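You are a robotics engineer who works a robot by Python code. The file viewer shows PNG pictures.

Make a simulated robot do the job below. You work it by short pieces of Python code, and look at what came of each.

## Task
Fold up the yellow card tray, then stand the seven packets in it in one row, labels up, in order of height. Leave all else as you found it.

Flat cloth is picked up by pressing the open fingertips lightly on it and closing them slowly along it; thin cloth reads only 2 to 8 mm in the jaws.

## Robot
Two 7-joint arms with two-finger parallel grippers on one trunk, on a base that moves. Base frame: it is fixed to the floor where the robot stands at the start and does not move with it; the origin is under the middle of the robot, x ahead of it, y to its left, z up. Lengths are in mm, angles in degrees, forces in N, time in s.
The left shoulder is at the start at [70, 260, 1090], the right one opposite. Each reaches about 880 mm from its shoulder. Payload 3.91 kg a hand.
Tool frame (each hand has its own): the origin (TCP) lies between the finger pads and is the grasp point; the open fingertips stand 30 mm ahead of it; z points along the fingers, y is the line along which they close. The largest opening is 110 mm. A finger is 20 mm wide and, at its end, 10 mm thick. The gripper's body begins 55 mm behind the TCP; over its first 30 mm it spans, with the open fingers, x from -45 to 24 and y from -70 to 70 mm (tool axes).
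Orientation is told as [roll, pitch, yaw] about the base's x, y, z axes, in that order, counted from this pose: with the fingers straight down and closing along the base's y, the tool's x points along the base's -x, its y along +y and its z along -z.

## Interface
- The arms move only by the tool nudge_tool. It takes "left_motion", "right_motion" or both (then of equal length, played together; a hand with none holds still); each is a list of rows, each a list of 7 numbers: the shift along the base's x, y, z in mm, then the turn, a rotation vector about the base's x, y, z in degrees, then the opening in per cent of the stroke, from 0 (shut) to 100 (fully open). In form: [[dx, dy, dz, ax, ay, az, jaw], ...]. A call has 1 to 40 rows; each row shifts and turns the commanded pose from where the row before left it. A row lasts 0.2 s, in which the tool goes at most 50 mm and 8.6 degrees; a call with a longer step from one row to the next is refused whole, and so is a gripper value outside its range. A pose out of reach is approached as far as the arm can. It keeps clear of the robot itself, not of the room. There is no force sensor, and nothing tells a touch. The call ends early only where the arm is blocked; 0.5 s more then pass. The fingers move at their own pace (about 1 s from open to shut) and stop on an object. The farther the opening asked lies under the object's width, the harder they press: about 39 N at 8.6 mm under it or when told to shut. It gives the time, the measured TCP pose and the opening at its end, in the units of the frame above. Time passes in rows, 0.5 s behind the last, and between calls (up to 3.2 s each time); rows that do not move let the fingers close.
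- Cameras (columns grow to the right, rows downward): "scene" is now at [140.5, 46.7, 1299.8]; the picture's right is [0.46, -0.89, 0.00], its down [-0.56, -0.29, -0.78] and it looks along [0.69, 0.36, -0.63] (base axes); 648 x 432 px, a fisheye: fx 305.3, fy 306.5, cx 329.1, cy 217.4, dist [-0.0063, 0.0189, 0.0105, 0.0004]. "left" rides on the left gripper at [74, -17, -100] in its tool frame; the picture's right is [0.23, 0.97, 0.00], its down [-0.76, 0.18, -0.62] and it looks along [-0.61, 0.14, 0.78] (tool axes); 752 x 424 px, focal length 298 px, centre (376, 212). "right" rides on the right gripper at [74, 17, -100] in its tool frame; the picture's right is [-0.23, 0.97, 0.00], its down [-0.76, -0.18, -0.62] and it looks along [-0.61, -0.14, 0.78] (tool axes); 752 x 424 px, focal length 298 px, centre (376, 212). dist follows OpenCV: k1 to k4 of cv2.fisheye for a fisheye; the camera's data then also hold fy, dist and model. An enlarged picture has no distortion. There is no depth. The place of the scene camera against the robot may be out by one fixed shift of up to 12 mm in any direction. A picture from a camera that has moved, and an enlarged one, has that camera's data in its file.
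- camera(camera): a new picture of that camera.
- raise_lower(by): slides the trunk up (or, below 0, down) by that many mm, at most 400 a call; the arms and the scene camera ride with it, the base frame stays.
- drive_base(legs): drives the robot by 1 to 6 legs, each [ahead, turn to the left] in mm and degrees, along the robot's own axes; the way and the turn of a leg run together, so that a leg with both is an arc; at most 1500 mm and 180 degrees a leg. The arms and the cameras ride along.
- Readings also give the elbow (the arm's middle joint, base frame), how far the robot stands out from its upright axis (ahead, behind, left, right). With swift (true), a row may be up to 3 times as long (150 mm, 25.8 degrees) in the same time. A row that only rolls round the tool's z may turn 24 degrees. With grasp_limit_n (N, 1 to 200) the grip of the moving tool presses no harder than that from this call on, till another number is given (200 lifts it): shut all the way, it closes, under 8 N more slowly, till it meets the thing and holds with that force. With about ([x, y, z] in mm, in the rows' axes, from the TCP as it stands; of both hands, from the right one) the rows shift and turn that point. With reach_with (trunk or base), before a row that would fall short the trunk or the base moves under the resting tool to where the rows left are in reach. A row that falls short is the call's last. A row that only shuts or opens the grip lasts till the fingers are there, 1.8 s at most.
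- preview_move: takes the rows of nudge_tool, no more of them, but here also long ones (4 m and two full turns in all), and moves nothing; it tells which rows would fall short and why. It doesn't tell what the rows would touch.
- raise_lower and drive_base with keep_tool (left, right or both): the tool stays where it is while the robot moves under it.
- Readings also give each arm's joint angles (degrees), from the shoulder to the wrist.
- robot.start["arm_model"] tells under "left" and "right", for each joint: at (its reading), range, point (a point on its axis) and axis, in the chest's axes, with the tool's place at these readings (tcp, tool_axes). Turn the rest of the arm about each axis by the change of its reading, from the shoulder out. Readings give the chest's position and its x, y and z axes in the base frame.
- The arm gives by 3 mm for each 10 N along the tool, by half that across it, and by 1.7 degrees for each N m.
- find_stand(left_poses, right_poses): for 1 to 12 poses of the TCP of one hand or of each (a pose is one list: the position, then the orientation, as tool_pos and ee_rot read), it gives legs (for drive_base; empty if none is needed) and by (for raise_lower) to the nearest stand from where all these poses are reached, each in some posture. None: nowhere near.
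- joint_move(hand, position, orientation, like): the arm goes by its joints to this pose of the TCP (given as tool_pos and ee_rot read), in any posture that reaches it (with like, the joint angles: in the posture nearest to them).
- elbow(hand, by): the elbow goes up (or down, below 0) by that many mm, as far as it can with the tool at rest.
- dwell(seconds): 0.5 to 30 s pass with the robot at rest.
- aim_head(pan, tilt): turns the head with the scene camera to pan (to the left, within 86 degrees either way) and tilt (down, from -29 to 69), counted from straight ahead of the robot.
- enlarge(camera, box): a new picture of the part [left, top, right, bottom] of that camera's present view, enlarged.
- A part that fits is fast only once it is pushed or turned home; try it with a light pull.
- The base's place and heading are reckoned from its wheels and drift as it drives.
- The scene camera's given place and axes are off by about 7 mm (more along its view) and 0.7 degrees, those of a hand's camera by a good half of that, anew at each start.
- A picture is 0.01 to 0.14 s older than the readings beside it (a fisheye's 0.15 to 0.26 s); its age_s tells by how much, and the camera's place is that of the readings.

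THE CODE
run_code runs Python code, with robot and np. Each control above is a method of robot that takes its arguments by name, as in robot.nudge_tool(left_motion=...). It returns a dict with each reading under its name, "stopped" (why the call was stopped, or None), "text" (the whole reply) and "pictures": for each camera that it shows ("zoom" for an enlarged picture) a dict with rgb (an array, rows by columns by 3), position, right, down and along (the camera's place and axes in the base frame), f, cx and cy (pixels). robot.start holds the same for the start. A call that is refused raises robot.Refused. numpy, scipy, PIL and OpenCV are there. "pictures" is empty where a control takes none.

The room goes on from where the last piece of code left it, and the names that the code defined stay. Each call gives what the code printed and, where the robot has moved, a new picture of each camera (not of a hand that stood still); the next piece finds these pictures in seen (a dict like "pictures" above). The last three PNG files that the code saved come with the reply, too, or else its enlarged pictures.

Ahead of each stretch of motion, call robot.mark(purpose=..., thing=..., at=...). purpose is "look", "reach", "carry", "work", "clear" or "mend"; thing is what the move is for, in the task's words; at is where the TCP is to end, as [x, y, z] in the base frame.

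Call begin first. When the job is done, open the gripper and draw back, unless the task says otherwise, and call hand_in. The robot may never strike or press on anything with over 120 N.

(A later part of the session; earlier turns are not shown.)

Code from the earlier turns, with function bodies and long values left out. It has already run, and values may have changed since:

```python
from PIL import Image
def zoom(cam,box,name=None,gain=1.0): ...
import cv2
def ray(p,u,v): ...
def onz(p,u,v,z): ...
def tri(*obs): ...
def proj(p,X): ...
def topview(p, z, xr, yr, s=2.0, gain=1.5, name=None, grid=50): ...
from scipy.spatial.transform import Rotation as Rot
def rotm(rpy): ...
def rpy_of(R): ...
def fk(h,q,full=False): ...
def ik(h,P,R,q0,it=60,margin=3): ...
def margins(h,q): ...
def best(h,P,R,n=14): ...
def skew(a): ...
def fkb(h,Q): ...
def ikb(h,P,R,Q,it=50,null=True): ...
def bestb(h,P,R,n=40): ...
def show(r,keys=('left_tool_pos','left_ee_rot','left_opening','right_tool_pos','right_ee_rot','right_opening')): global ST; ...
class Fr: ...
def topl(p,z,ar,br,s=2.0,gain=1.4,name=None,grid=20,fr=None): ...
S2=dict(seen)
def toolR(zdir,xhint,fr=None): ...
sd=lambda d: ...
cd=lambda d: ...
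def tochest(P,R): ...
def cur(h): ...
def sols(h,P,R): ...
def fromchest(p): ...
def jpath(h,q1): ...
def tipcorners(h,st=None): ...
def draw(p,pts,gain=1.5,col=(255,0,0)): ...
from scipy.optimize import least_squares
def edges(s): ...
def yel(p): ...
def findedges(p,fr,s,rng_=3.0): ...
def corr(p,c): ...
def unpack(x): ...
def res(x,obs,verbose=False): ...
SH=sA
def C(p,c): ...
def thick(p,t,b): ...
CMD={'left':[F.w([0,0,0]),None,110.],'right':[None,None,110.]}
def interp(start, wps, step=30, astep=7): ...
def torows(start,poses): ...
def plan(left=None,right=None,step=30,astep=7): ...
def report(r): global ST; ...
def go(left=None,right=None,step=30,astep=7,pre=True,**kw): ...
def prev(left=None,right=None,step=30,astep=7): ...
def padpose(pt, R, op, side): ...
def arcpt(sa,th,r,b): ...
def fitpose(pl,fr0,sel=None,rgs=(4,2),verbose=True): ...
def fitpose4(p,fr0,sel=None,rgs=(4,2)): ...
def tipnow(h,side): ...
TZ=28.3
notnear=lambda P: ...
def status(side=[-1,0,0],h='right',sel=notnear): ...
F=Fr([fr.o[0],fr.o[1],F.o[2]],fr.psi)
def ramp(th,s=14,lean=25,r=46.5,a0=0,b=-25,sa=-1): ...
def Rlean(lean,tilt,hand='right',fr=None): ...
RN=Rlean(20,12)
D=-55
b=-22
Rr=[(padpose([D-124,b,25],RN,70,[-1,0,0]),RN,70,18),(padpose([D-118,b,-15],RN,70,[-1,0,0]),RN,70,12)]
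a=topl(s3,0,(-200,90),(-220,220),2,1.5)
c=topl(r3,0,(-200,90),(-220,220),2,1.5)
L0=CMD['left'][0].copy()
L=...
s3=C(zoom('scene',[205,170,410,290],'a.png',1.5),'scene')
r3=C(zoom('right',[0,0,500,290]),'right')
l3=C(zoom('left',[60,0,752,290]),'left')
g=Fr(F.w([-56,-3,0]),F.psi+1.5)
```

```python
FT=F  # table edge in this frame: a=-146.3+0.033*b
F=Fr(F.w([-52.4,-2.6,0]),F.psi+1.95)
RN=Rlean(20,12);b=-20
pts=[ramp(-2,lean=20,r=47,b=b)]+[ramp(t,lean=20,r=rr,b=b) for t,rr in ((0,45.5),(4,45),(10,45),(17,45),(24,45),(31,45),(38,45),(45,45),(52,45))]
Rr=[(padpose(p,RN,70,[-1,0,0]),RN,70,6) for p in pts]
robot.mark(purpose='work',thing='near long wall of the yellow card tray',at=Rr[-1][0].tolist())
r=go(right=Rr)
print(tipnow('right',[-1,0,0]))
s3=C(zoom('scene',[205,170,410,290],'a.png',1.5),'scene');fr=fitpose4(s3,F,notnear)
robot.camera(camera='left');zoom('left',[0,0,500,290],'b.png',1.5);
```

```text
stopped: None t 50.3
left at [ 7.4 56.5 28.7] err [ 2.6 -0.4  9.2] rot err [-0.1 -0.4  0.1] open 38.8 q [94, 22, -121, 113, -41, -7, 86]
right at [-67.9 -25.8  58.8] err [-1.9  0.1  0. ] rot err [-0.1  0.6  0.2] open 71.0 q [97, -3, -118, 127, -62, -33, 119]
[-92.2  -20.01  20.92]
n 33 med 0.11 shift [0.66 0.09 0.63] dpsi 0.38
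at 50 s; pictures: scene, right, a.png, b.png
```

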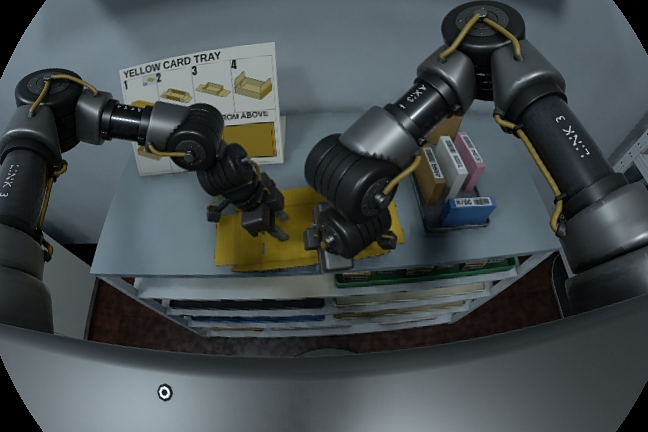

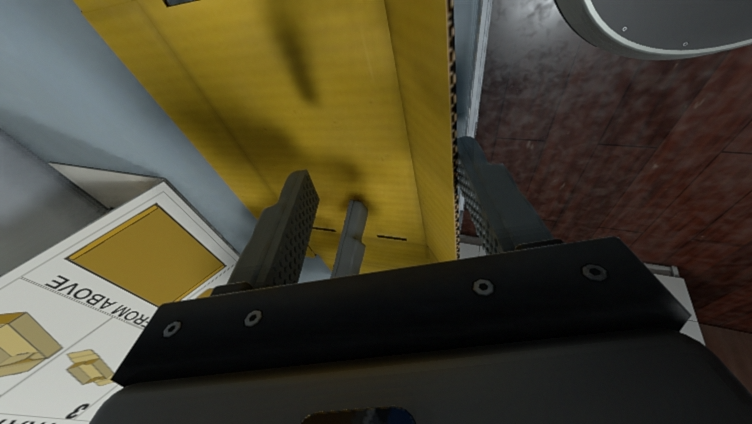

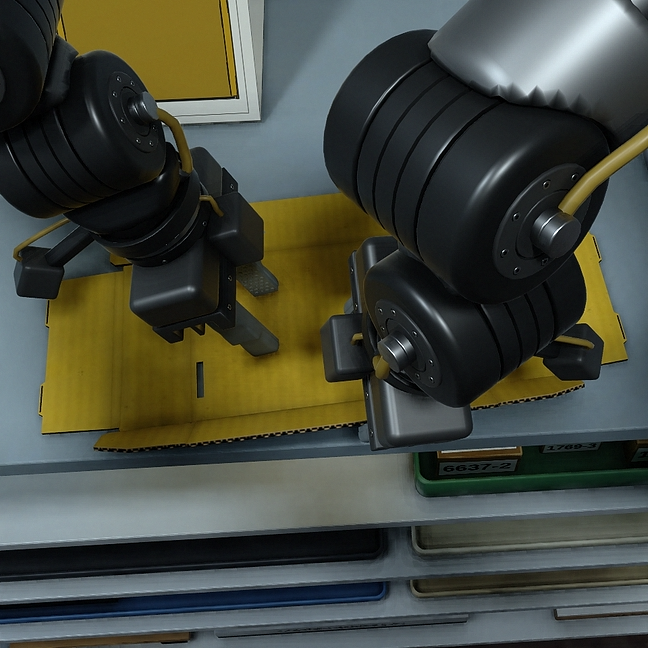

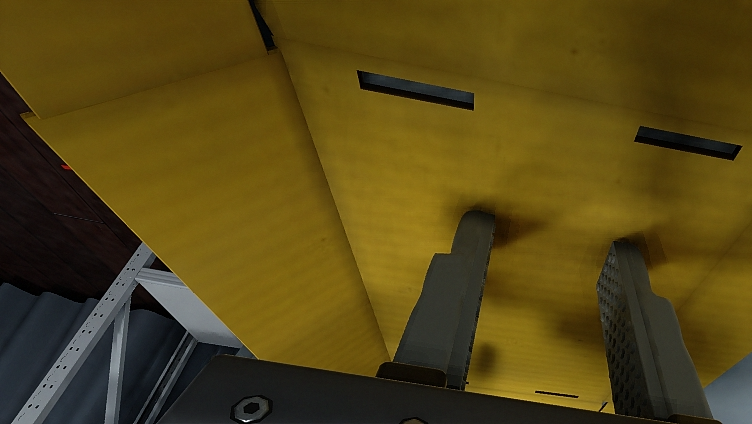

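```python
def onface(th,rad=34,b=-20,sa=-1,off=1.0):
    return [sa*(66.5+rad*cd(th)+off*sd(th)),b,-1.5+rad*sd(th)-off*cd(th)]
def wallang(p,u,v,sa,fr=None,rad=48.1,off=1.5):
    # angle of a long wall from a pixel on its inner top edge
    fr=fr or F;best=[]
    for th in np.arange(0,170,.25):
        a=sa*(66.5+rad*cd(th)-off*sd(th));z=-1.5+rad*sd(th)+off*cd(th)
        q=proj(p,fr.w([[a,-60,z],[a,60,z]]));d=q[1]-q[0];d/=np.linalg.norm(d)
        best.append((abs(d[0]*(v-q[0,1])-d[1]*(u-q[0,0])),th))
    return min(best)
pts=[ramp(t,lean=20,r=rr,b=b) for t,rr in ((60,46),(68,47))]+[onface(t,34) for t in (78,88,98,107,115)]
Rr=[(padpose(p,RN,70,[-1,0,0]),RN,70,7) for p in pts]
robot.mark(purpose='work',thing='near long wall of the yellow card tray',at=Rr[-1][0].tolist())
r=go(right=Rr)
print(tipnow('right',[-1,0,0]))
s4=C(zoom('scene',[205,170,410,290],'a.png',1.5),'scene');fr=fitpose4(s4,F,notnear)
Rr=[(padpose(onface(t,34),RN,70,[-1,0,0]),RN,70,7) for t in (104,93,82,72)]
r=go(right=Rr)
print(tipnow('right',[-1,0,0]))
s5=C(zoom('scene',[205,170,410,290],'b.png',1.5),'scene');fr=fitpose4(s5,F,notnear)
```

```text
stopped: None t 52.2
left at [ 7.3 56.4 28.7] err [ 2.5 -0.5  9.2] rot err [-0.1 -0.4  0.1] open 38.8 q [94, 22, -121, 113, -41, -7, 86]
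right at [-29.9 -26.4  69.1] err [-0.3 -0.5  1.4] rot err [-0.   0.7  0.1] open 70.7 q [98, 1, -116, 122, -59, -28, 109]
[-54.12 -20.54  31.32]
n 36 med 0.13 shift [0.62 0.1  0.36] dpsi 0.33
stopped: None t 53.5
left at [ 7.3 56.4 28.6] err [ 2.5 -0.5  9.1] rot err [-0.2 -0.4  0.4] open 38.8 q [94, 22, -121, 113, -41, -7, 86]
right at [-53.5 -25.8  68.5] err [1. 0. 0.] rot err [-0.1  0.  -0.2] open 70.4 q [98, -1, -117, 126, -62, -32, 116]
[-77.12 -19.94  30.48]
n 41 med 0.18 shift [0.97 0.04 0.33] dpsi 0.29
at 54 s; pictures: scene, right, a.png, b.png
```

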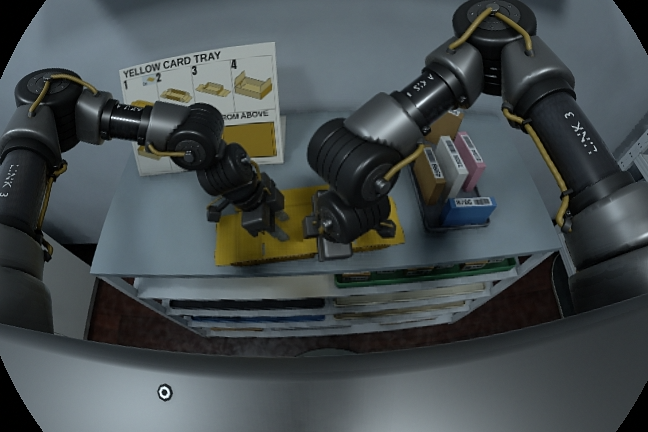

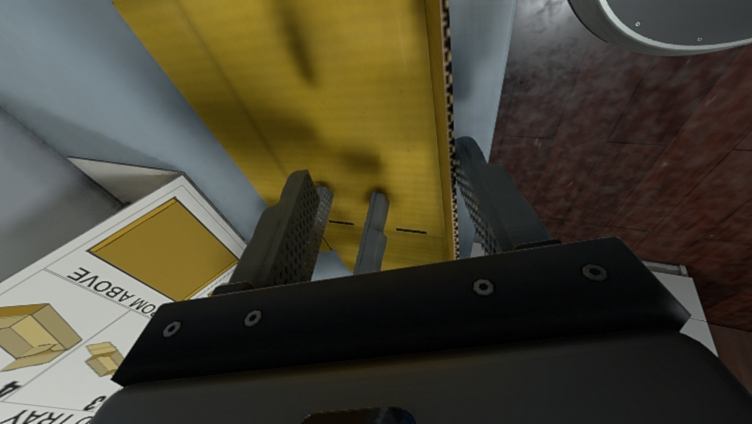

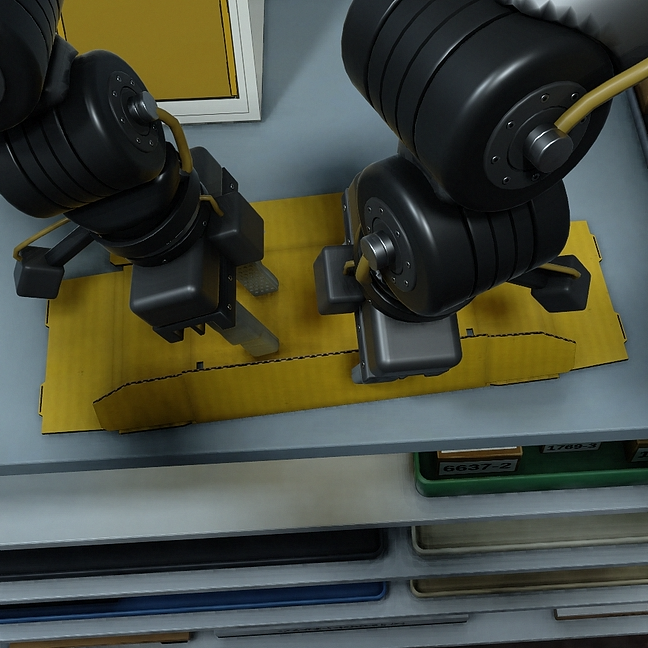

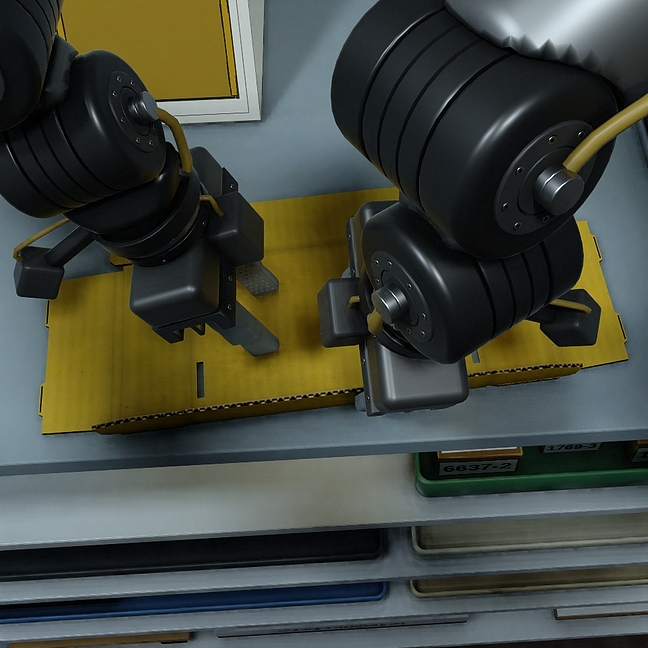

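```python
F=Fr([fr.o[0],fr.o[1],F.o[2]],fr.psi)
print(wallang(s4,280,358,-1),wallang(s5,280,396,-1))
r5=C(zoom('right',[400,90,520,220],'a.png',2.0),'right')
l5=C(zoom('left',[0,0,500,290],'b.png',1.5),'left')
print(wallang(C(seen['right'],'right'),443,50,-1))
```

```text
(np.float64(0.10392892322240499), np.float64(109.0)) (np.float64(0.01929203382332645), np.float64(75.5))
(np.float64(0.00037058130945055723), np.float64(69.75))
at 54 s; pictures: a.png, b.png
```

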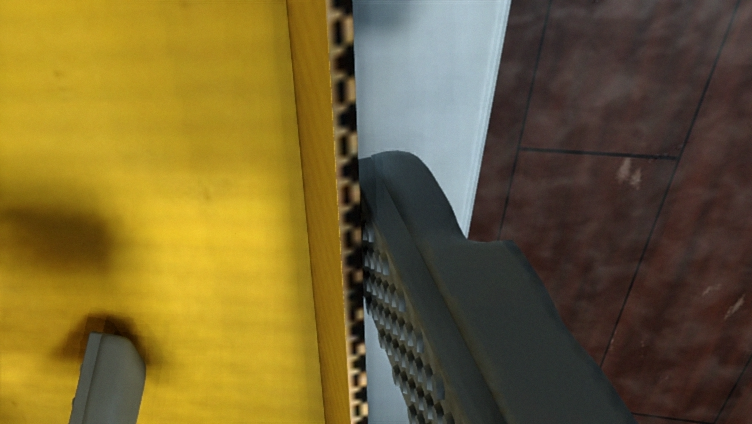

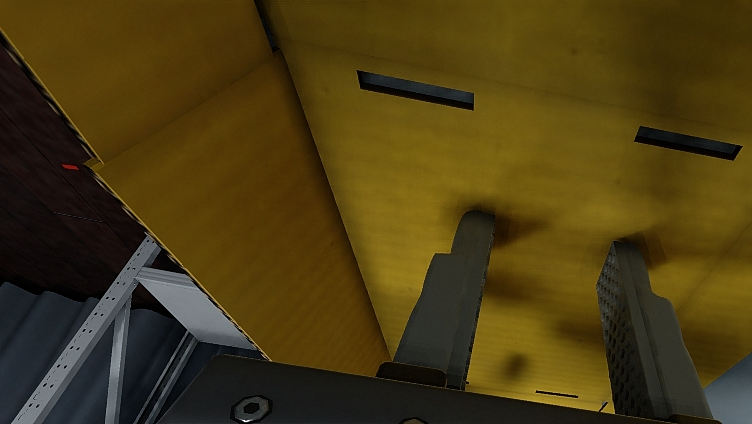

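```python
print(wallang(l5,88,164,-1),wallang(r5,330,100,-1))
Rr=[(padpose(p,RN,70,[-1,0,0]),RN,70,7) for p in ([-85,b,27],[-93,b,23])]
robot.mark(purpose='work',thing='near long wall of the yellow card tray',at=Rr[-1][0].tolist())
r=go(right=Rr)
print(tipnow('right',[-1,0,0]))
r5=C(zoom('right',[380,90,520,220],'a.png',2.0),'right')
l5=C(zoom('left',[0,0,500,290],'b.png',1.5),'left')
```

```text
(np.float64(0.05240635874054078), np.float64(73.5)) (np.float64(0.8845261327624789), np.float64(70.25))
stopped: None t 54.5
left at [ 6.6 56.4 28.6] err [ 2.5 -0.5  9.1] rot err [-0.2 -0.4  0.4] open 38.8 q [94, 22, -121, 113, -41, -7, 86]
right at [-68.1 -26.2  61.1] err [ 1.5 -0.2  0.2] rot err [-0.1 -0.1 -0.2] open 70.0 q [97, -3, -118, 128, -63, -34, 120]
[-91.45 -20.17  23.11]
at 54 s; pictures: scene, right, a.png, b.png
```

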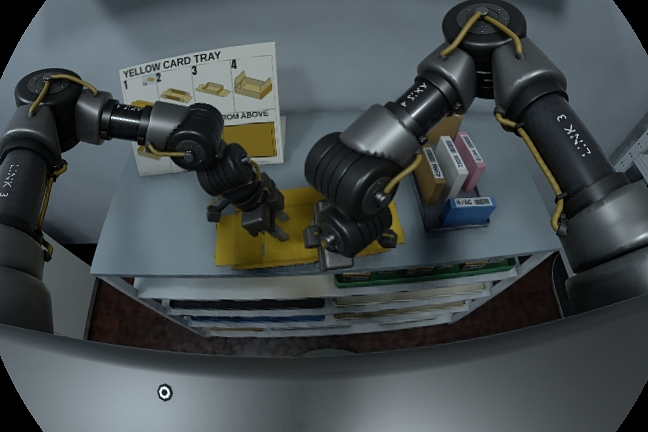

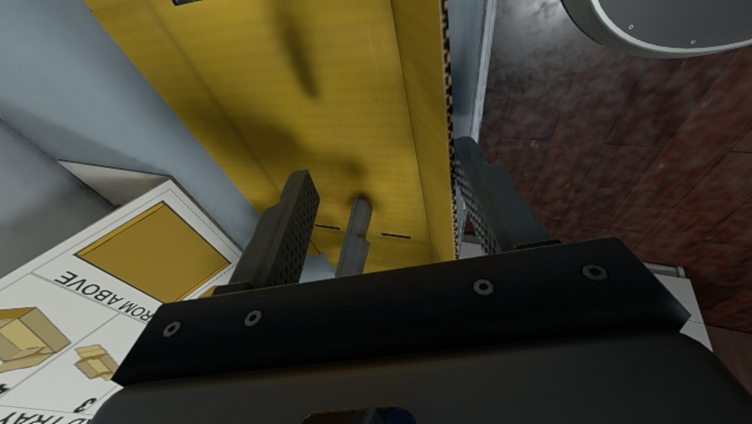

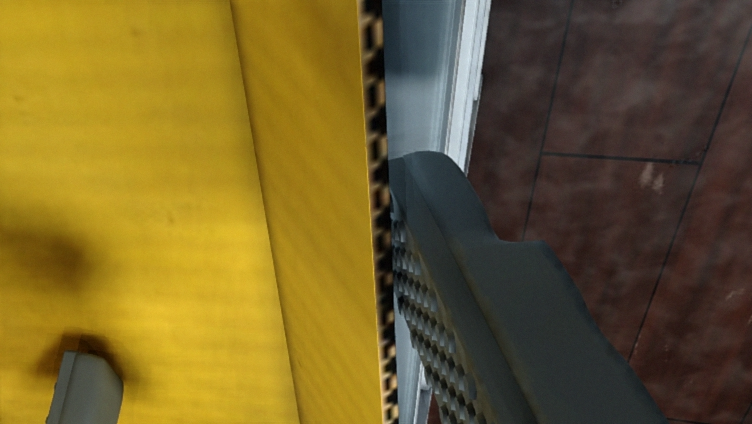

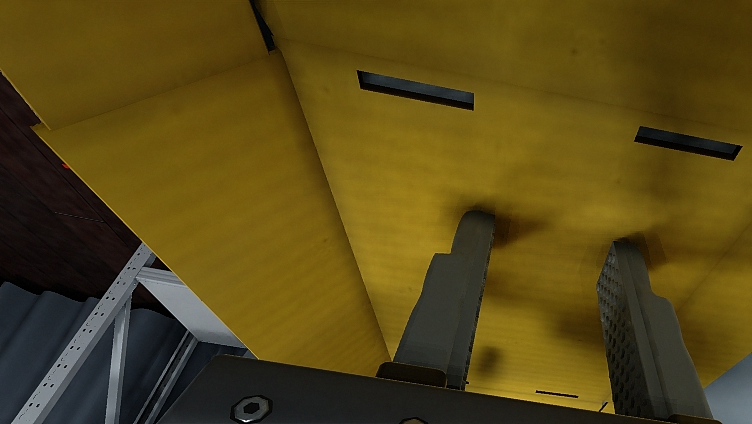

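```python
print(wallang(l5,31,126,-1),wallang(r5,365,100,-1))
t=tipnow('right',[-1,0,0])
for th in (50,53,56,59):
    c=np.array([-(66.5+48.1*cd(th)+1.5*sd(th)),-1.5+48.1*sd(th)-1.5*cd(th)])
    print(th,'gap',(c-t[[0,2]])@[cd(20),sd(20)])
```

```text
(np.float64(0.1002751907774666), np.float64(41.75)) (np.float64(0.2615530296810893), np.float64(53.25))
50 gap -2.8296755890762078
53 gap -0.4665038950408703
56 gap 1.9391454683093217
59 gap 4.380678783284014
at 54 s; pictures: none, as the robot has not moved
```

```python
Rr=[(padpose(p,RN,70,[-1,0,0]),RN,70,7) for p in ([-100,b,17],[-106,b,11],[-111,b,5])]
robot.mark(purpose='work',thing='near long wall of the yellow card tray',at=Rr[-1][0].tolist())
r=go(right=Rr)
print(tipnow('right',[-1,0,0]))
r5=C(zoom('right',[340,90,520,220],'a.png',2.0),'right')
s5=C(zoom('scene',[205,170,410,290],'b.png',1.5),'scene')
```

```text
stopped: None t 55.9
left at [ 6.6 56.4 28.6] err [ 2.5 -0.5  9.1] rot err [-0.2 -0.4  0.4] open 38.8 q [94, 22, -121, 113, -41, -7, 86]
right at [-86.5 -25.4  42.9] err [ 1.1  0.6 -0. ] rot err [-0.1 -0.1 -0.2] open 70.0 q [96, -6, -120, 129, -64, -37, 124]
[-109.82  -19.34    4.91]
at 56 s; pictures: scene, right, a.png, b.png
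```

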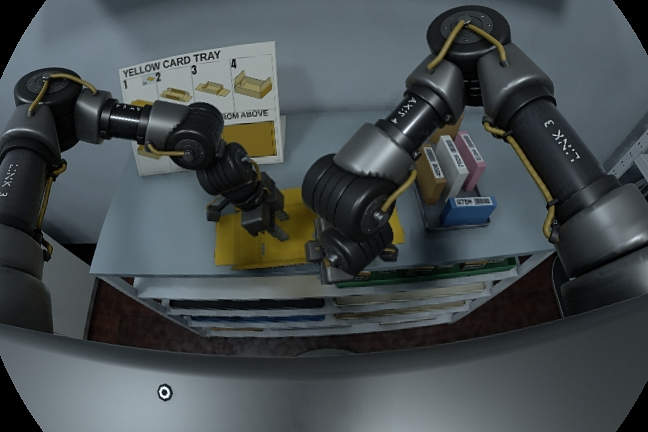

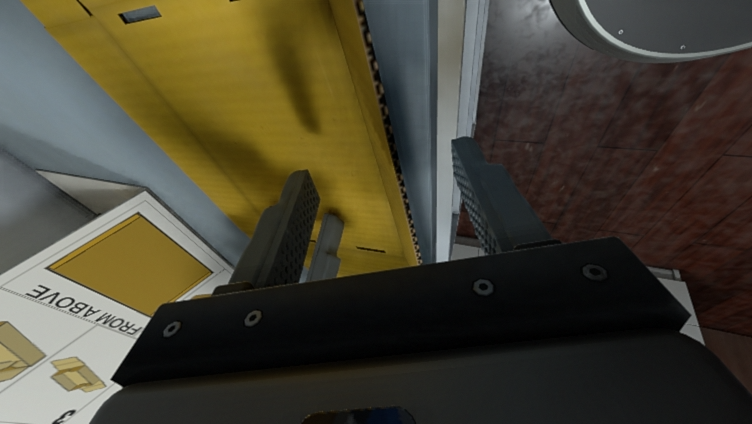

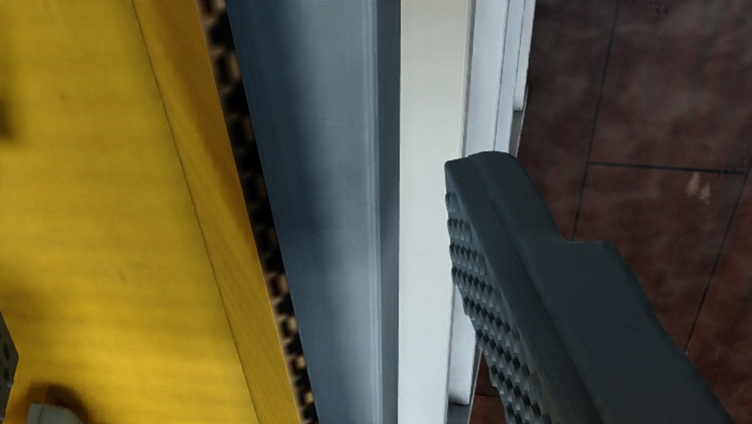

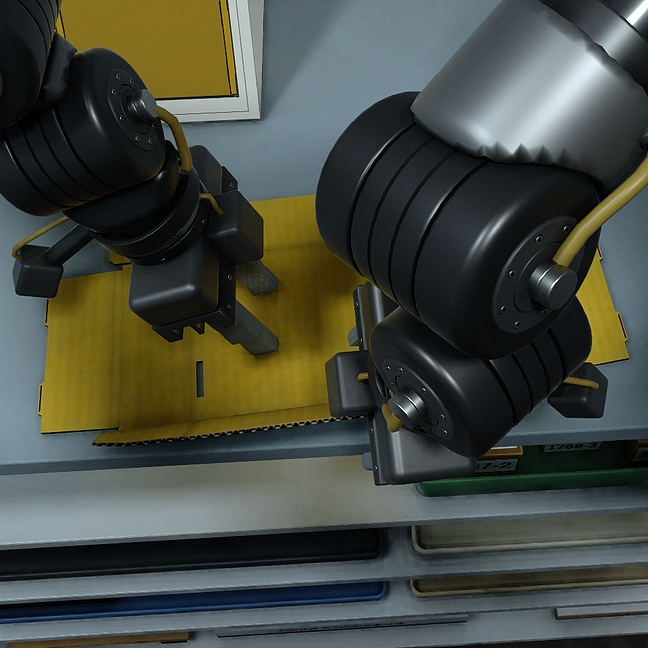

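```python
print(wallang(r5,220,100,-1),wallang(r5,270,305,-1),wallang(s5,280,424,-1))
```

```text
(np.float64(0.40137630694131854), np.float64(53.25)) (np.float64(0.7772879831376116), np.float64(53.25)) (np.float64(0.022288501230750768), np.float64(53.75))
at 56 s; pictures: none, as the robot has not moved
```

```python
b=-17
pts=[ramp(t,lean=20,r=rr,b=b) for t,rr in ((35,49),(50,48),(66,47))]+[onface(t,34,b) for t in (82,96,108,119,130,140,147,152)]
Rr=[(padpose(p,RN,70,[-1,0,0]),RN,70,12) for p in pts]
robot.mark(purpose='work',thing='near long wall of the yellow card tray',at=Rr[-1][0].tolist())
r=go(left=[(None,None,25)],right=Rr)
print(tipnow('right',[-1,0,0]))
s4=C(zoom('scene',[205,170,410,290],'a.png',1.5),'scene');fr=fitpose4(s4,F,notnear)
l4=C(zoom('left',[0,0,500,290],'c.png',1.5),'left')
Rr=[(padpose(onface(t,34,b),RN,70,[-1,0,0]),RN,70,12) for t in (138,122,106,90,74)]
r=go(right=Rr)
print(tipnow('right',[-1,0,0]))
s5=C(zoom('scene',[205,170,410,290],'b.png',1.5),'scene');fr=fitpose4(s5,F,notnear)
```

```text
stopped: None t 59.2
left at [ 3.7 56.  29.2] err [-0.4 -0.8  9.7] rot err [-0.4 -0.3  0.1] open 25.8 q [94, 22, -122, 113, -39, -7, 86]
right at [-17.1 -22.   58.7] err [-3.6  1.   5.4] rot err [ 0.1  0.9 -0.1] open 70.6 q [96, 2, -117, 117, -57, -27, 104]
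[-41.39 -15.96  21.03]
n 29 med 0.22 shift [ 1.22 -0.3   0.33] dpsi -0.05
stopped: None t 61.9
left at [ 3.9 56.  29.2] err [-0.2 -0.9  9.7] rot err [-0.3 -0.1  0.2] open 25.8 q [94, 22, -122, 113, -40, -7, 86]
right at [-50.9 -21.8  67.3] err [ 2.6  1.2 -1.6] rot err [-0.1 -0.1 -0.2] open 70.2 q [98, -2, -116, 125, -62, -31, 115]
[-74.27 -15.72  29.27]
n 43 med 0.17 shift [ 1.03 -0.38  0.32] dpsi 0.01
at 62 s; pictures: scene, right, left, a.png, c.png, b.png
```

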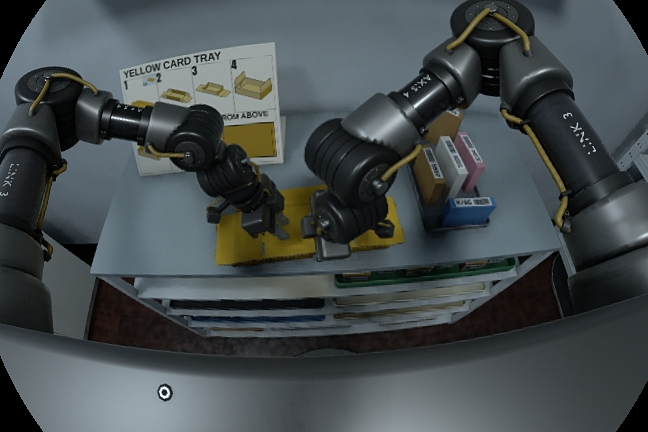

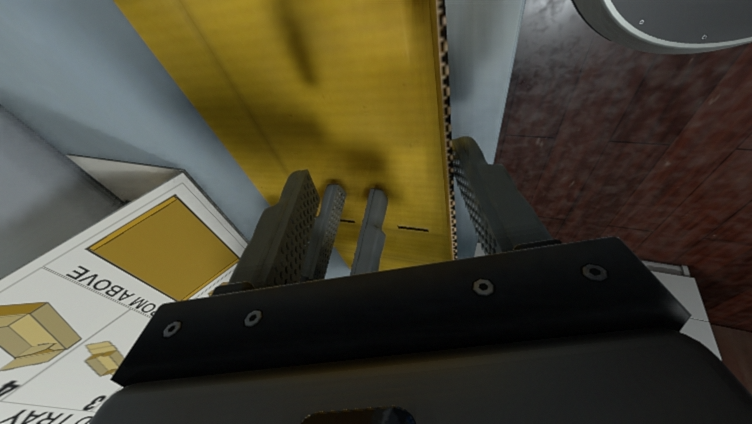

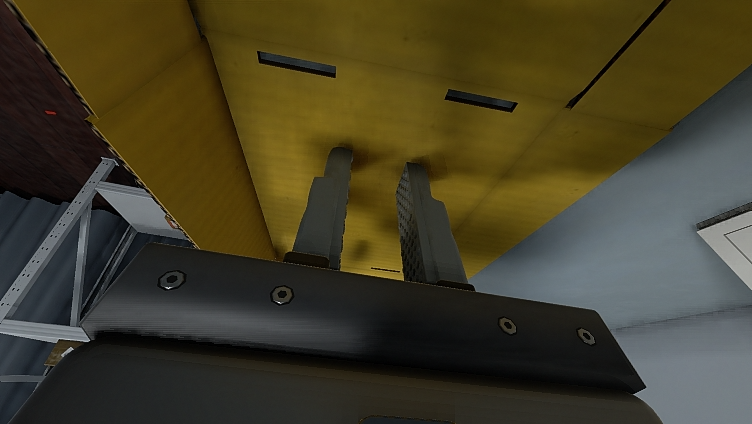

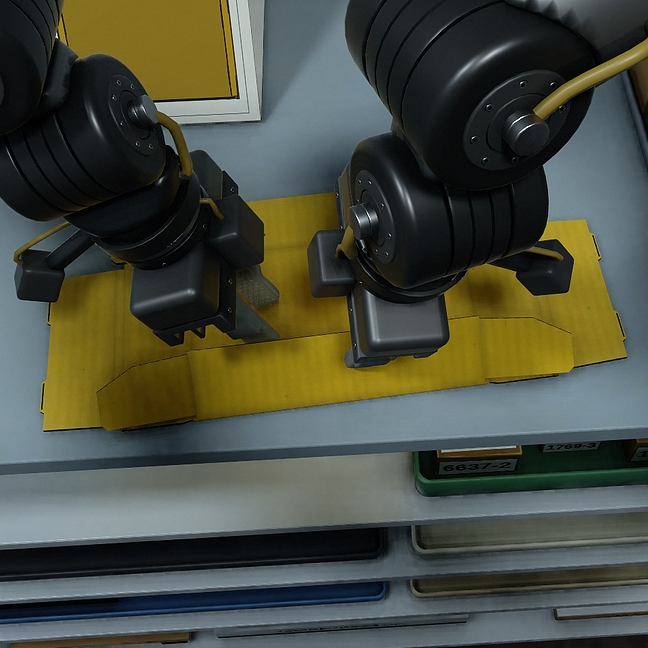

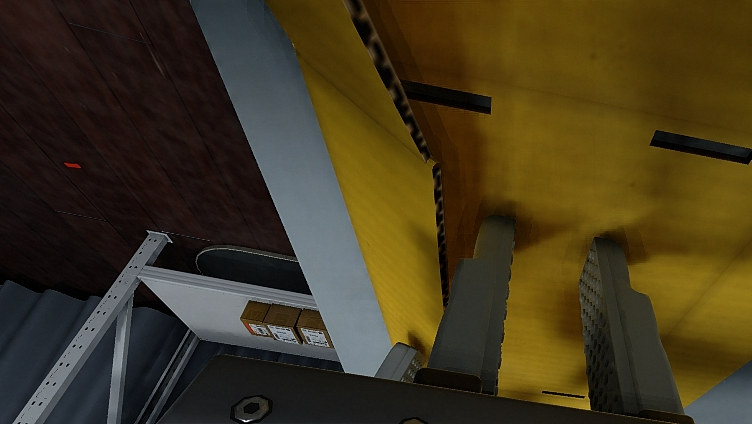

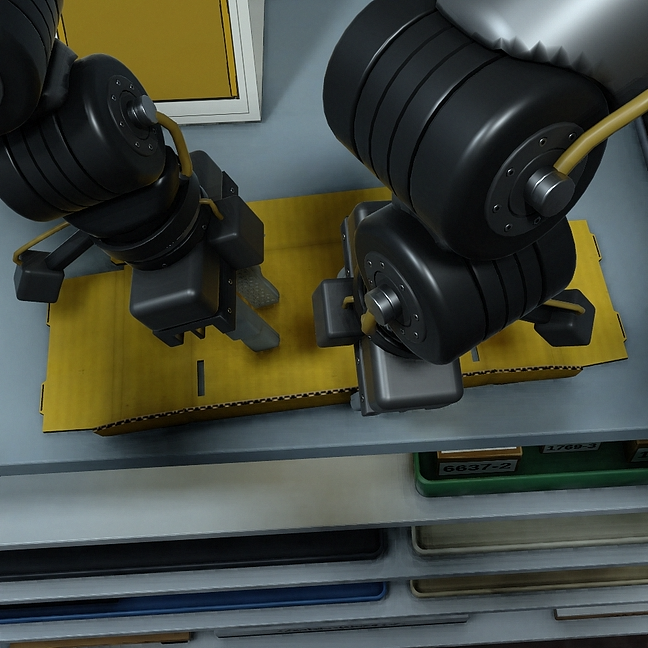

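```python
F=Fr([fr.o[0],fr.o[1],F.o[2]],fr.psi)
print('max',wallang(l4,433,200,-1,off=-1.5),wallang(l4,441,200,-1))
r5=C(zoom('right',[380,90,520,220],'a.png',2.0),'right')
print(wallang(C(seen['right'],'right'),439,50,-1),wallang(s5,280,394,-1))
t=tipnow('right',[-1,0,0]);print(t)
for th in (70,72,74,76,78):
    print(th,'gap at tip',-((t[0]+66.5)*sd(th)+(t[2]+1.5)*cd(th))-1.5)
```

```text
max (np.float64(0.09309426498429474), np.float64(143.5)) (np.float64(0.3237573477498188), np.float64(142.75))
(np.float64(0.28782528900193904), np.float64(72.75)) (np.float64(0.051080098130562135), np.float64(75.75))
[-75.31 -15.32  29.27]
70 gap at tip -3.749518817663443
72 gap at tip -2.6338011808195088
74 gap at tip -1.5167021818854298
76 gap at tip -0.39958283391549987
78 gap at tip 0.7161958252438207
at 62 s; pictures: a.png
```

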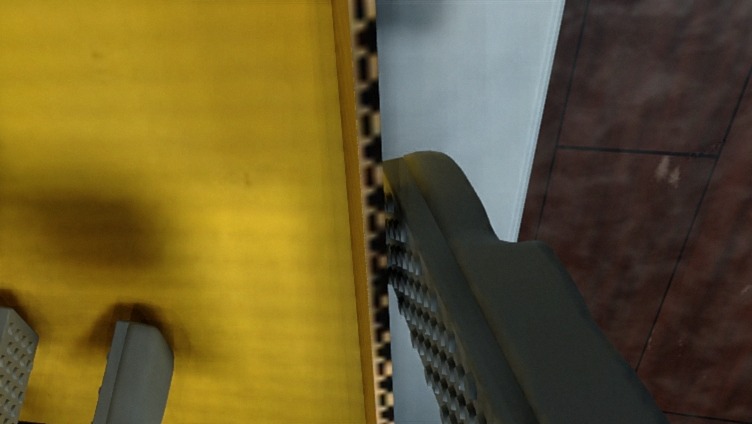

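```python
pts=[onface(t,35,b) for t in (92,110,126,140,153,165,172,177)]
Rr=[(padpose(p,RN,70,[-1,0,0]),RN,70,12) for p in pts]
robot.mark(purpose='work',thing='near long wall of the yellow card tray',at=Rr[-1][0].tolist())
r=go(left=[(None,None,13)],right=Rr)
print(tipnow('right',[-1,0,0]))
l4=C(zoom('left',[0,0,500,290],'c.png',1.5),'left')
pts=[onface(165,35,b),onface(145,37,b),onface(125,39,b),onface(105,42,b),[-72,b,43],[-80,b,46],[-86,b,58]]
Rr=[(padpose(p,RN,70,[-1,0,0]),RN,70,14) for p in pts]
robot.mark(purpose='clear',thing='near long wall of the yellow card tray',at=Rr[-1][0].tolist())
r=go(right=Rr)
s5=C(zoom('scene',[205,170,410,290],'b.png',1.5),'scene');fr=fitpose4(s5,F,notnear)
l5=C(zoom('left',[0,0,500,290],'a.png',1.5),'left')
```

```text
stopped: None t 64.0
left at [ 1.2 57.6 28.6] err [-1.9  0.4  9.1] rot err [-0.  -0.7  0.2] open 12.7 q [94, 22, -122, 113, -40, -7, 86]
right at [-11.3 -22.1  52.8] err [-3.1  0.9 13.5] rot err [-0.2  1.6 -0.1] open 69.5 q [95, 3, -116, 115, -56, -26, 101]
[-35.44 -16.15  15.57]
stopped: None t 67.1
left at [ 1.5 57.7 28.5] err [-1.6  0.5  9. ] rot err [-0.1 -0.1  0.2] open 12.7 q [95, 22, -122, 114, -40, -7, 88]
right at [-60.6 -21.4  95.2] err [ 2.   1.6 -0.7] rot err [-0.1 -0.2 -0.2] open 70.2 q [103, -2, -114, 129, -64, -28, 121]
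n 38 med 0.21 shift [ 2.53 -0.28  0.72] dpsi 0.22
at 67 s; pictures: scene, right, left, c.png, b.png, a.png
```

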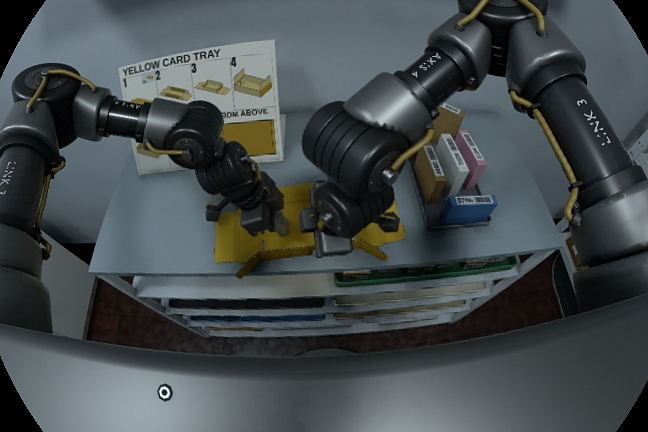

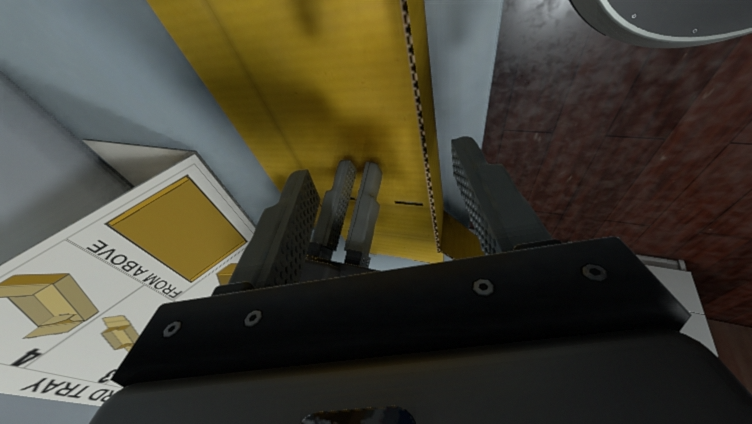

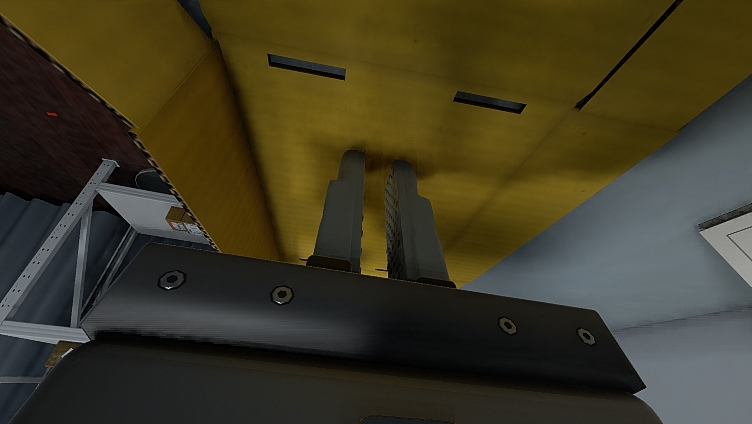

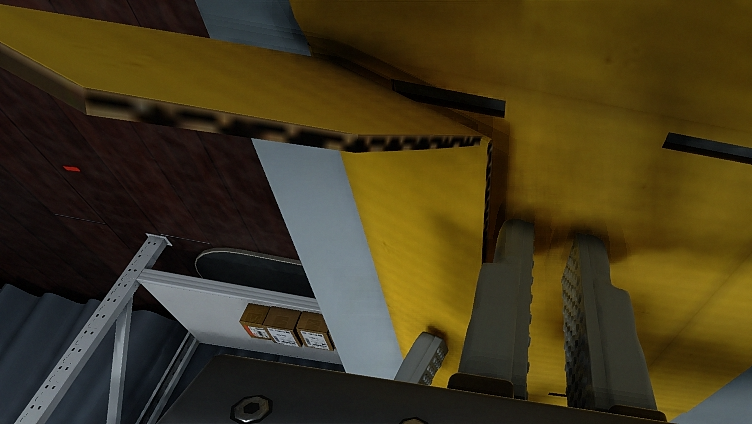

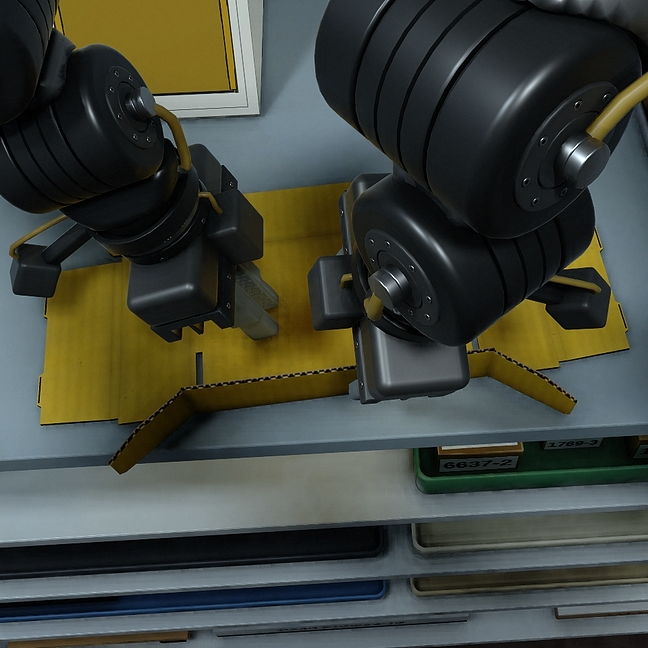

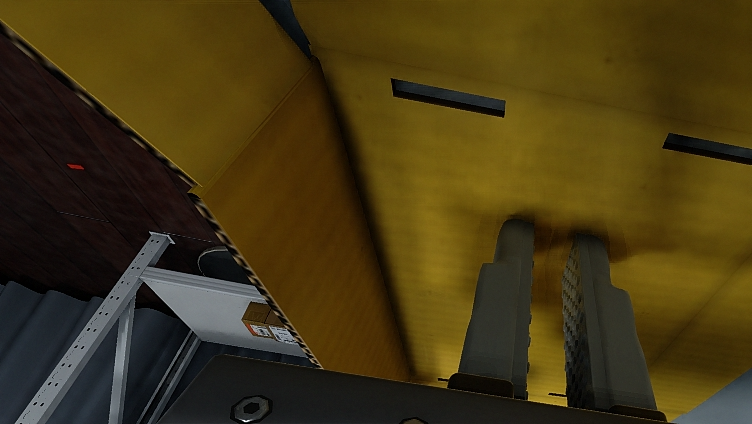

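```python
r5=C(zoom('right',[0,0,500,290]),'right')
for p in (r5,l5): fitpose4(p,Fr([fr.o[0],fr.o[1],F.o[2]],fr.psi),notnear)
F=Fr([fr.o[0],fr.o[1],F.o[2]],fr.psi)
print('max',wallang(l4,490,200,-1))
print(wallang(C(seen['right'],'right'),407,50,-1),wallang(s5,280,374,-1),wallang(l5,201,196,-1))
def model(fr,th=(0,0),ear=((0,0),(0,0)),end=((0,0,0),(0,0,0)),off=1.5):
    # th: near,far ; ear[near/far][right/left]; end[right/left]=(floor hinge, first top, second top)
    polys=[[(-66.5,-103,0),(66.5,-103,0),(66.5,103,0),(-66.5,103,0)]]
    for i,sa in enumerate((-1,1)):
        u=np.array([sa*cd(th[i]),0,sd(th[i])]);n=np.array([-sa*sd(th[i]),0,cd(th[i])]);h=np.array([sa*66.5,0,-1.5]);B=np.array([0,1,0])
        polys.append([h+u*r+B*y+n*off for r,y in ((0,-100),(48.1,-100),(48.1,100),(0,100))])
        for j,sb in enumerate((-1,1)):
            e=ear[i][j];d=B*sb*cd(e)+n*sd(e);m=n*cd(e)-B*sb*sd(e)
            polys.append([h+B*sb*100+u*r+d*s_+m*off for r,s_ in ((3,0),(45.5,0),(43.5,37),(30,62.2),(6,62.2),(3,59))])
    for j,sb in enumerate((-1,1)):
        p=np.array([0,sb*103,-1.5]);ang=0;A=np.array([1,0,0])
        for da,L_,w0,w1 in zip(end[j],(48.5,6.5,46),(68,64,63.7),(68,63.7,61)):
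            ang+=da;u=np.array([0,sb*cd(ang),sd(ang)]);n=np.array([0,-sb*sd(ang),cd(ang)]);q=p+u*L_
            polys.append([p-A*w0+n*off,p+A*w0+n*off,q+A*w1+n*off,q-A*w1+n*off]);p=q
    return [fr.w(np.array(P,float)) for P in polys]
def overlay(p,polys,gain=1.5,name=None):
    im=np.clip(p['rgb']*gain,0,255).astype(np.uint8).copy()
    for P in polys:
        for k in range(len(P)):
            seg=P[k]+np.linspace(0,1,12)[:,None]*(P[(k+1)%len(P)]-P[k]);ok=(seg-p['position'])@p['along']>8
            if ok.sum()>1: cv2.polylines(im,[np.round(proj(p,seg[ok])*4).astype(np.int32)],False,(255,0,60),1,cv2.LINE_AA,2)
    if name: Image.fromarray(im).save(name)
    return im
overlay(s5,model(F,(87,0),((-40,-40),(0,0))),1.5,'a.png');
```

```text
n 30 med 0.26 shift [ 2.86 -0.05  0.75] dpsi 0.12
n 30 med 0.2 shift [3.31 0.57 0.18] dpsi 0.1
max (np.float64(0.12426156875345029), np.float64(160.25))
(np.float64(0.15721410517596113), np.float64(84.75)) (np.float64(0.13870822454270737), np.float64(84.5)) (np.float64(0.11735033476503531), np.float64(85.5))
at 67 s; pictures: a.png
```

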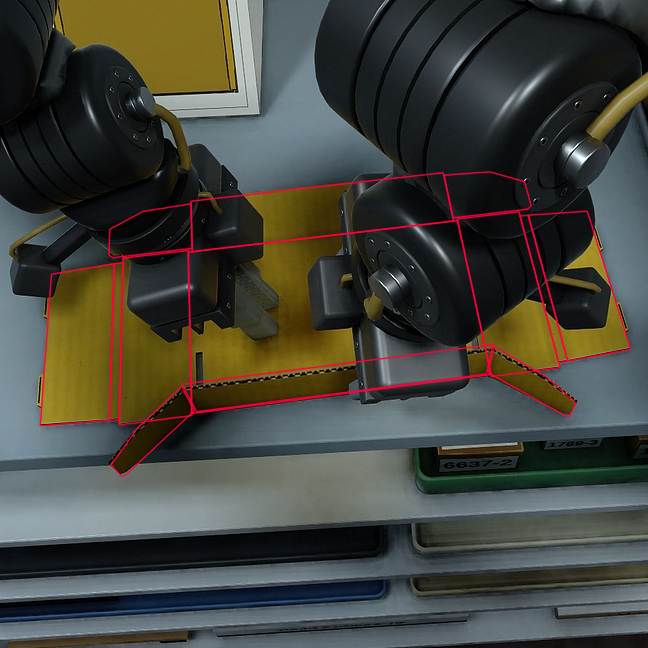

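```python
sc=C(robot.camera(camera='scene')['pictures']['scene'],'scene')
c1=onz(C(S2['scene'],'scene'),138,176,842.4);c2=onz(s5,259,116,842.4);print('card foot',F.l(c1),F.l(c2))
print('table edge',F.l(FT.w([[-146.3+.033*y,y,0] for y in (-200,0,200)])))
def handpts(h,P,R,op):
    pts=[]
    for x in (-28,0,24):
        for y in np.linspace(-70,70,8):
            for z in (-55,-85,-118): pts.append((x,y,z))
    for y in (-25,0,25):
        for z in (-60,-90,-115): pts.append((-47,y,z))
    for s_ in (-1,1):
        for x in (-10,10):
            for z,t in ((28,0),(28,8),(4,10),(3,17),(-25,20),(-50,24)): pts.append((x,s_*(op/2+t),z))
    cy=17 if h=='right' else -17
    for d in np.array([[1,0,0],[-1,0,0],[0,1,0],[0,-1,0],[0,0,1],[0,0,-1],[.7,0,.7],[.7,0,-.7]])*27: pts.append(np.array([80,cy,-108])+d)
    for z in (-130,-160,-190,-220):
        for a_ in range(0,360,30): pts.append((50*cd(a_),50*sd(a_),z))
    return np.array(pts,float)@R.T+P
def carddist(pts):
    u=(c1-c2)/np.linalg.norm(c1-c2);n=np.array([u[1],-u[0],0]);nn=n*cd(27)-np.array([0,0,sd(27)])
    d=pts-c2;ds=-(d@nn);side=np.maximum(0,-(d@u));return np.hypot(np.maximum(ds,0),side).min()
from scipy.spatial.distance import cdist
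for lean in (22,28,35):
  for tilt in (10,18):
    Rx=Rlean(-lean,tilt,'left');P=padpose([112,38,5],Rx,60,[1,0,0])
    print(lean,tilt,sols('left',P,Rx),'card',round(carddist(handpts('left',P,Rx,60))))
```

```text
card foot [237.49 470.53  -2.96] [198.31  41.9   -2.96]
table edge [[-113.42 -192.26    0.  ]
 [ -98.23    7.28    0.  ]
 [ -83.04  206.81    0.  ]]
22 10 [(25, [94, 6, -122, 68, -59, 39, 73])] card 49
22 18 [(26, [93, 12, -121, 74, -50, 37, 77])] card 48
28 10 [(21, [93, 1, -126, 58, -62, 50, 67])] card 38
28 18 [(27, [91, 9, -120, 64, -57, 46, 71])] card 39
35 10 [(7, [92, -5, -140, 48, -57, 69, 67]), (1, [73, -4, -143, 14, 83, 111, -169])] card 20
35 18 [(19, [90, 3, -128, 52, -59, 61, 66])] card 22
at 67 s; pictures: none, as the robot has not moved
```

```python
def tippose(pt,R): return F.w(pt)-TZ*R[:,2]
RP=Rlean(17,15);bR=-36
Rr=[(tippose([-77,bR,50],RP),RP,40,14),(tippose([-70.6,bR,12],RP),RP,36,12)]
RL=Rlean(-30,16,'left');bL=40
L0=CMD['left'][0]
L=[(L0+[0,0,30],None,None,15),(L0+F.R@[15,0,65],None,56,20),(padpose([134,bL,50],RL,56,[1,0,0]),RL,56,25)]
prev(L,Rr)
print(cdist(handpts('left',*CMD['left']),handpts('right',*Rr[-1][:3])).min(),carddist(handpts('left',*L[-1][:3])))
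robot.mark(purpose='reach',thing='near long wall of the yellow card tray',at=Rr[-1][0].tolist())
r=go(right=Rr+[(None,None,0)])
robot.mark(purpose='reach',thing='far long wall of the yellow card tray',at=L[-1][0].tolist())
r=go(left=L)
s5=C(zoom('scene',[205,150,410,290],'b.png',1.5),'scene');r5=C(zoom('right',[0,0,500,290],'a.png',1.5),'right')
```

```text
9 rows
every row is in reach
70.53345788732585 32.74577211808664
stopped: None t 69.7
left at [-1.  56.5 30.8] err [-1.8 -1.  11.3] rot err [-0.2  0.   0. ] open 12.7 q [95, 22, -122, 114, -40, -6, 87]
right at [-78.6 -43.   40.4] err [-0.   0.3  2.3] rot err [0.  0.5 0. ] open 2.4 q [93, 5, -117, 128, -58, -34, 109]
stopped: None t 71.9
left at [122.5  46.2  87.4] err [-0.9 -1.6 -0.1] rot err [-0.2  0.1 -0.2] open 55.9 q [97, 3, -131, 57, -53, 61, 72]
right at [-76.3 -43.   39.7] err [2.3 0.4 1.6] rot err [0.  0.5 0. ] open 2.0 q [93, 5, -117, 128, -58, -34, 109]
at 72 s; pictures: scene, right, left, b.png, a.png
```

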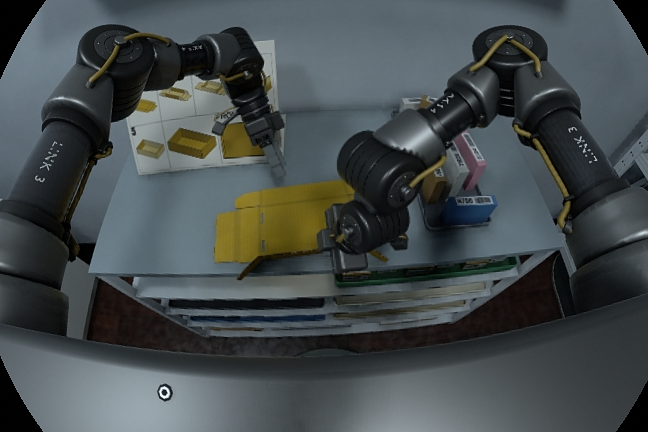

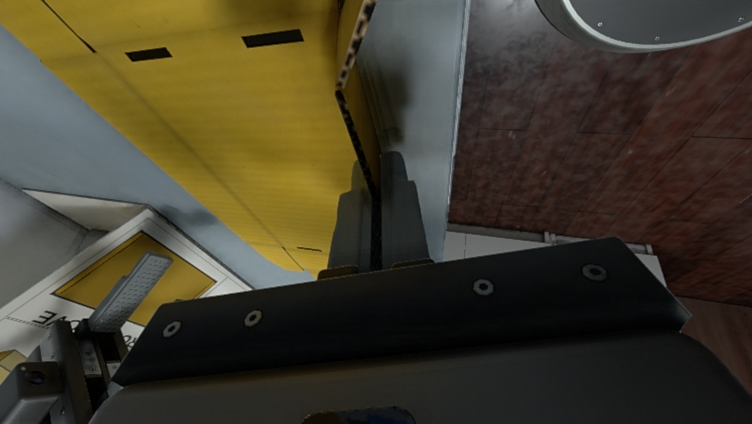

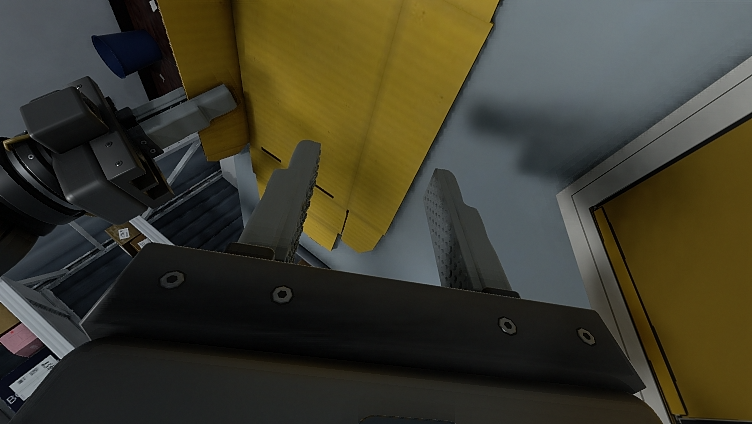

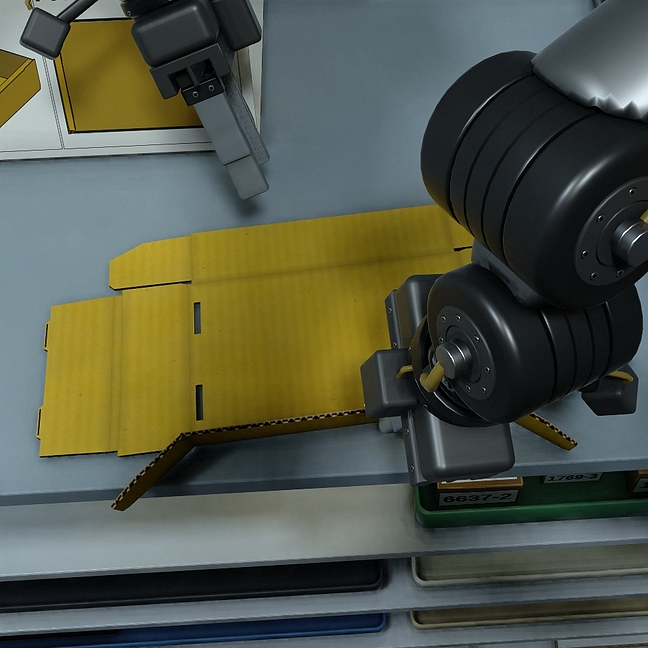

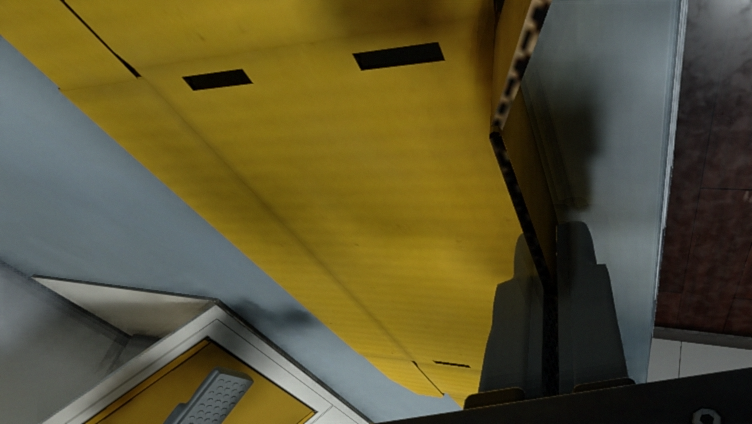

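```python
class Fr6:
    def __init__(s,o,R): s.o=np.array(o,float);s.R=np.array(R);s.psi=np.degrees(np.arctan2(R[1,0],R[0,0]))
    def w(s,p): return np.array(p,float)@s.R.T+s.o
    def l(s,P): return (np.array(P,float)-s.o)@s.R
def fit6(pl,fr0,sel=None,rgs=(8,5,3,2)):
    P,N=edges(SH);fr=Fr6(fr0.o,fr0.R)
    for rg in rgs:
        O=[];D=[];I=[]
        for p in pl:
            for i,uv in findedges(p,fr,SH,rg):
                if sel is None or sel(P[i]):
                    o,d=ray(p,*uv);O.append(o);D.append(d);I.append(i)
        O=np.array(O);D=np.array(D);I=np.array(I)
        mk=lambda x:Fr6(fr.o+fr.R@x[:3],fr.R@Rot.from_rotvec(np.radians(x[3:])).as_matrix())
        def f(x):
            g=mk(x);o=g.l(O);d=D@g.R;X=o-d*(o[:,2]/d[:,2])[:,None]
            return np.r_[((X[:,:2]-P[I])*N[I]).sum(1)/.5,x/20]
        so=least_squares(f,np.zeros(6),loss='soft_l1');fr=mk(so.x)
    print('n',len(I),'med',np.round(np.median(np.abs(so.fun))*.5,2),'shift',F.l(fr.o),'rot',Rot.from_matrix(F.R.T@fr.R).as_rotvec(degrees=True))
    return fr
l5=C(zoom('left',[150,0,600,280]),'left')
def tilted(t): 
    Rt=F.R@Rot.from_euler('y',-t,degrees=True).as_matrix();return Fr6(F.w([-66.5,0,0])+Rt@[66.5,0,0],Rt)
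for t in (2,5,8):
    g=fit6([s5,r5,l5],tilted(t),notnear)
    print(F.l(g.w([[114.6,40,0],[-66.5,-36,0]])))
overlay(s5,model(g,(83,0),((-40,-40),(0,0))),1.5,'a.png');
```

```text
n 108 med 0.46 shift [ 0.86 -0.43  2.34] rot [-0.61  0.84 -0.01]
[[115.45  39.53   0.23]
 [-65.64 -36.41   3.69]]
n 106 med 0.47 shift [ 0.85 -0.75  2.3 ] rot [-0.59  0.82  0.01]
[[115.43  39.26   0.25]
 [-65.63 -36.76   3.61]]
n 107 med 0.38 shift [ 1.08 -0.21  2.71] rot [-0.66  1.08  0.08]
[[115.6   39.94   0.09]
 [-65.35 -36.3    4.38]]
at 72 s; pictures: a.png
```

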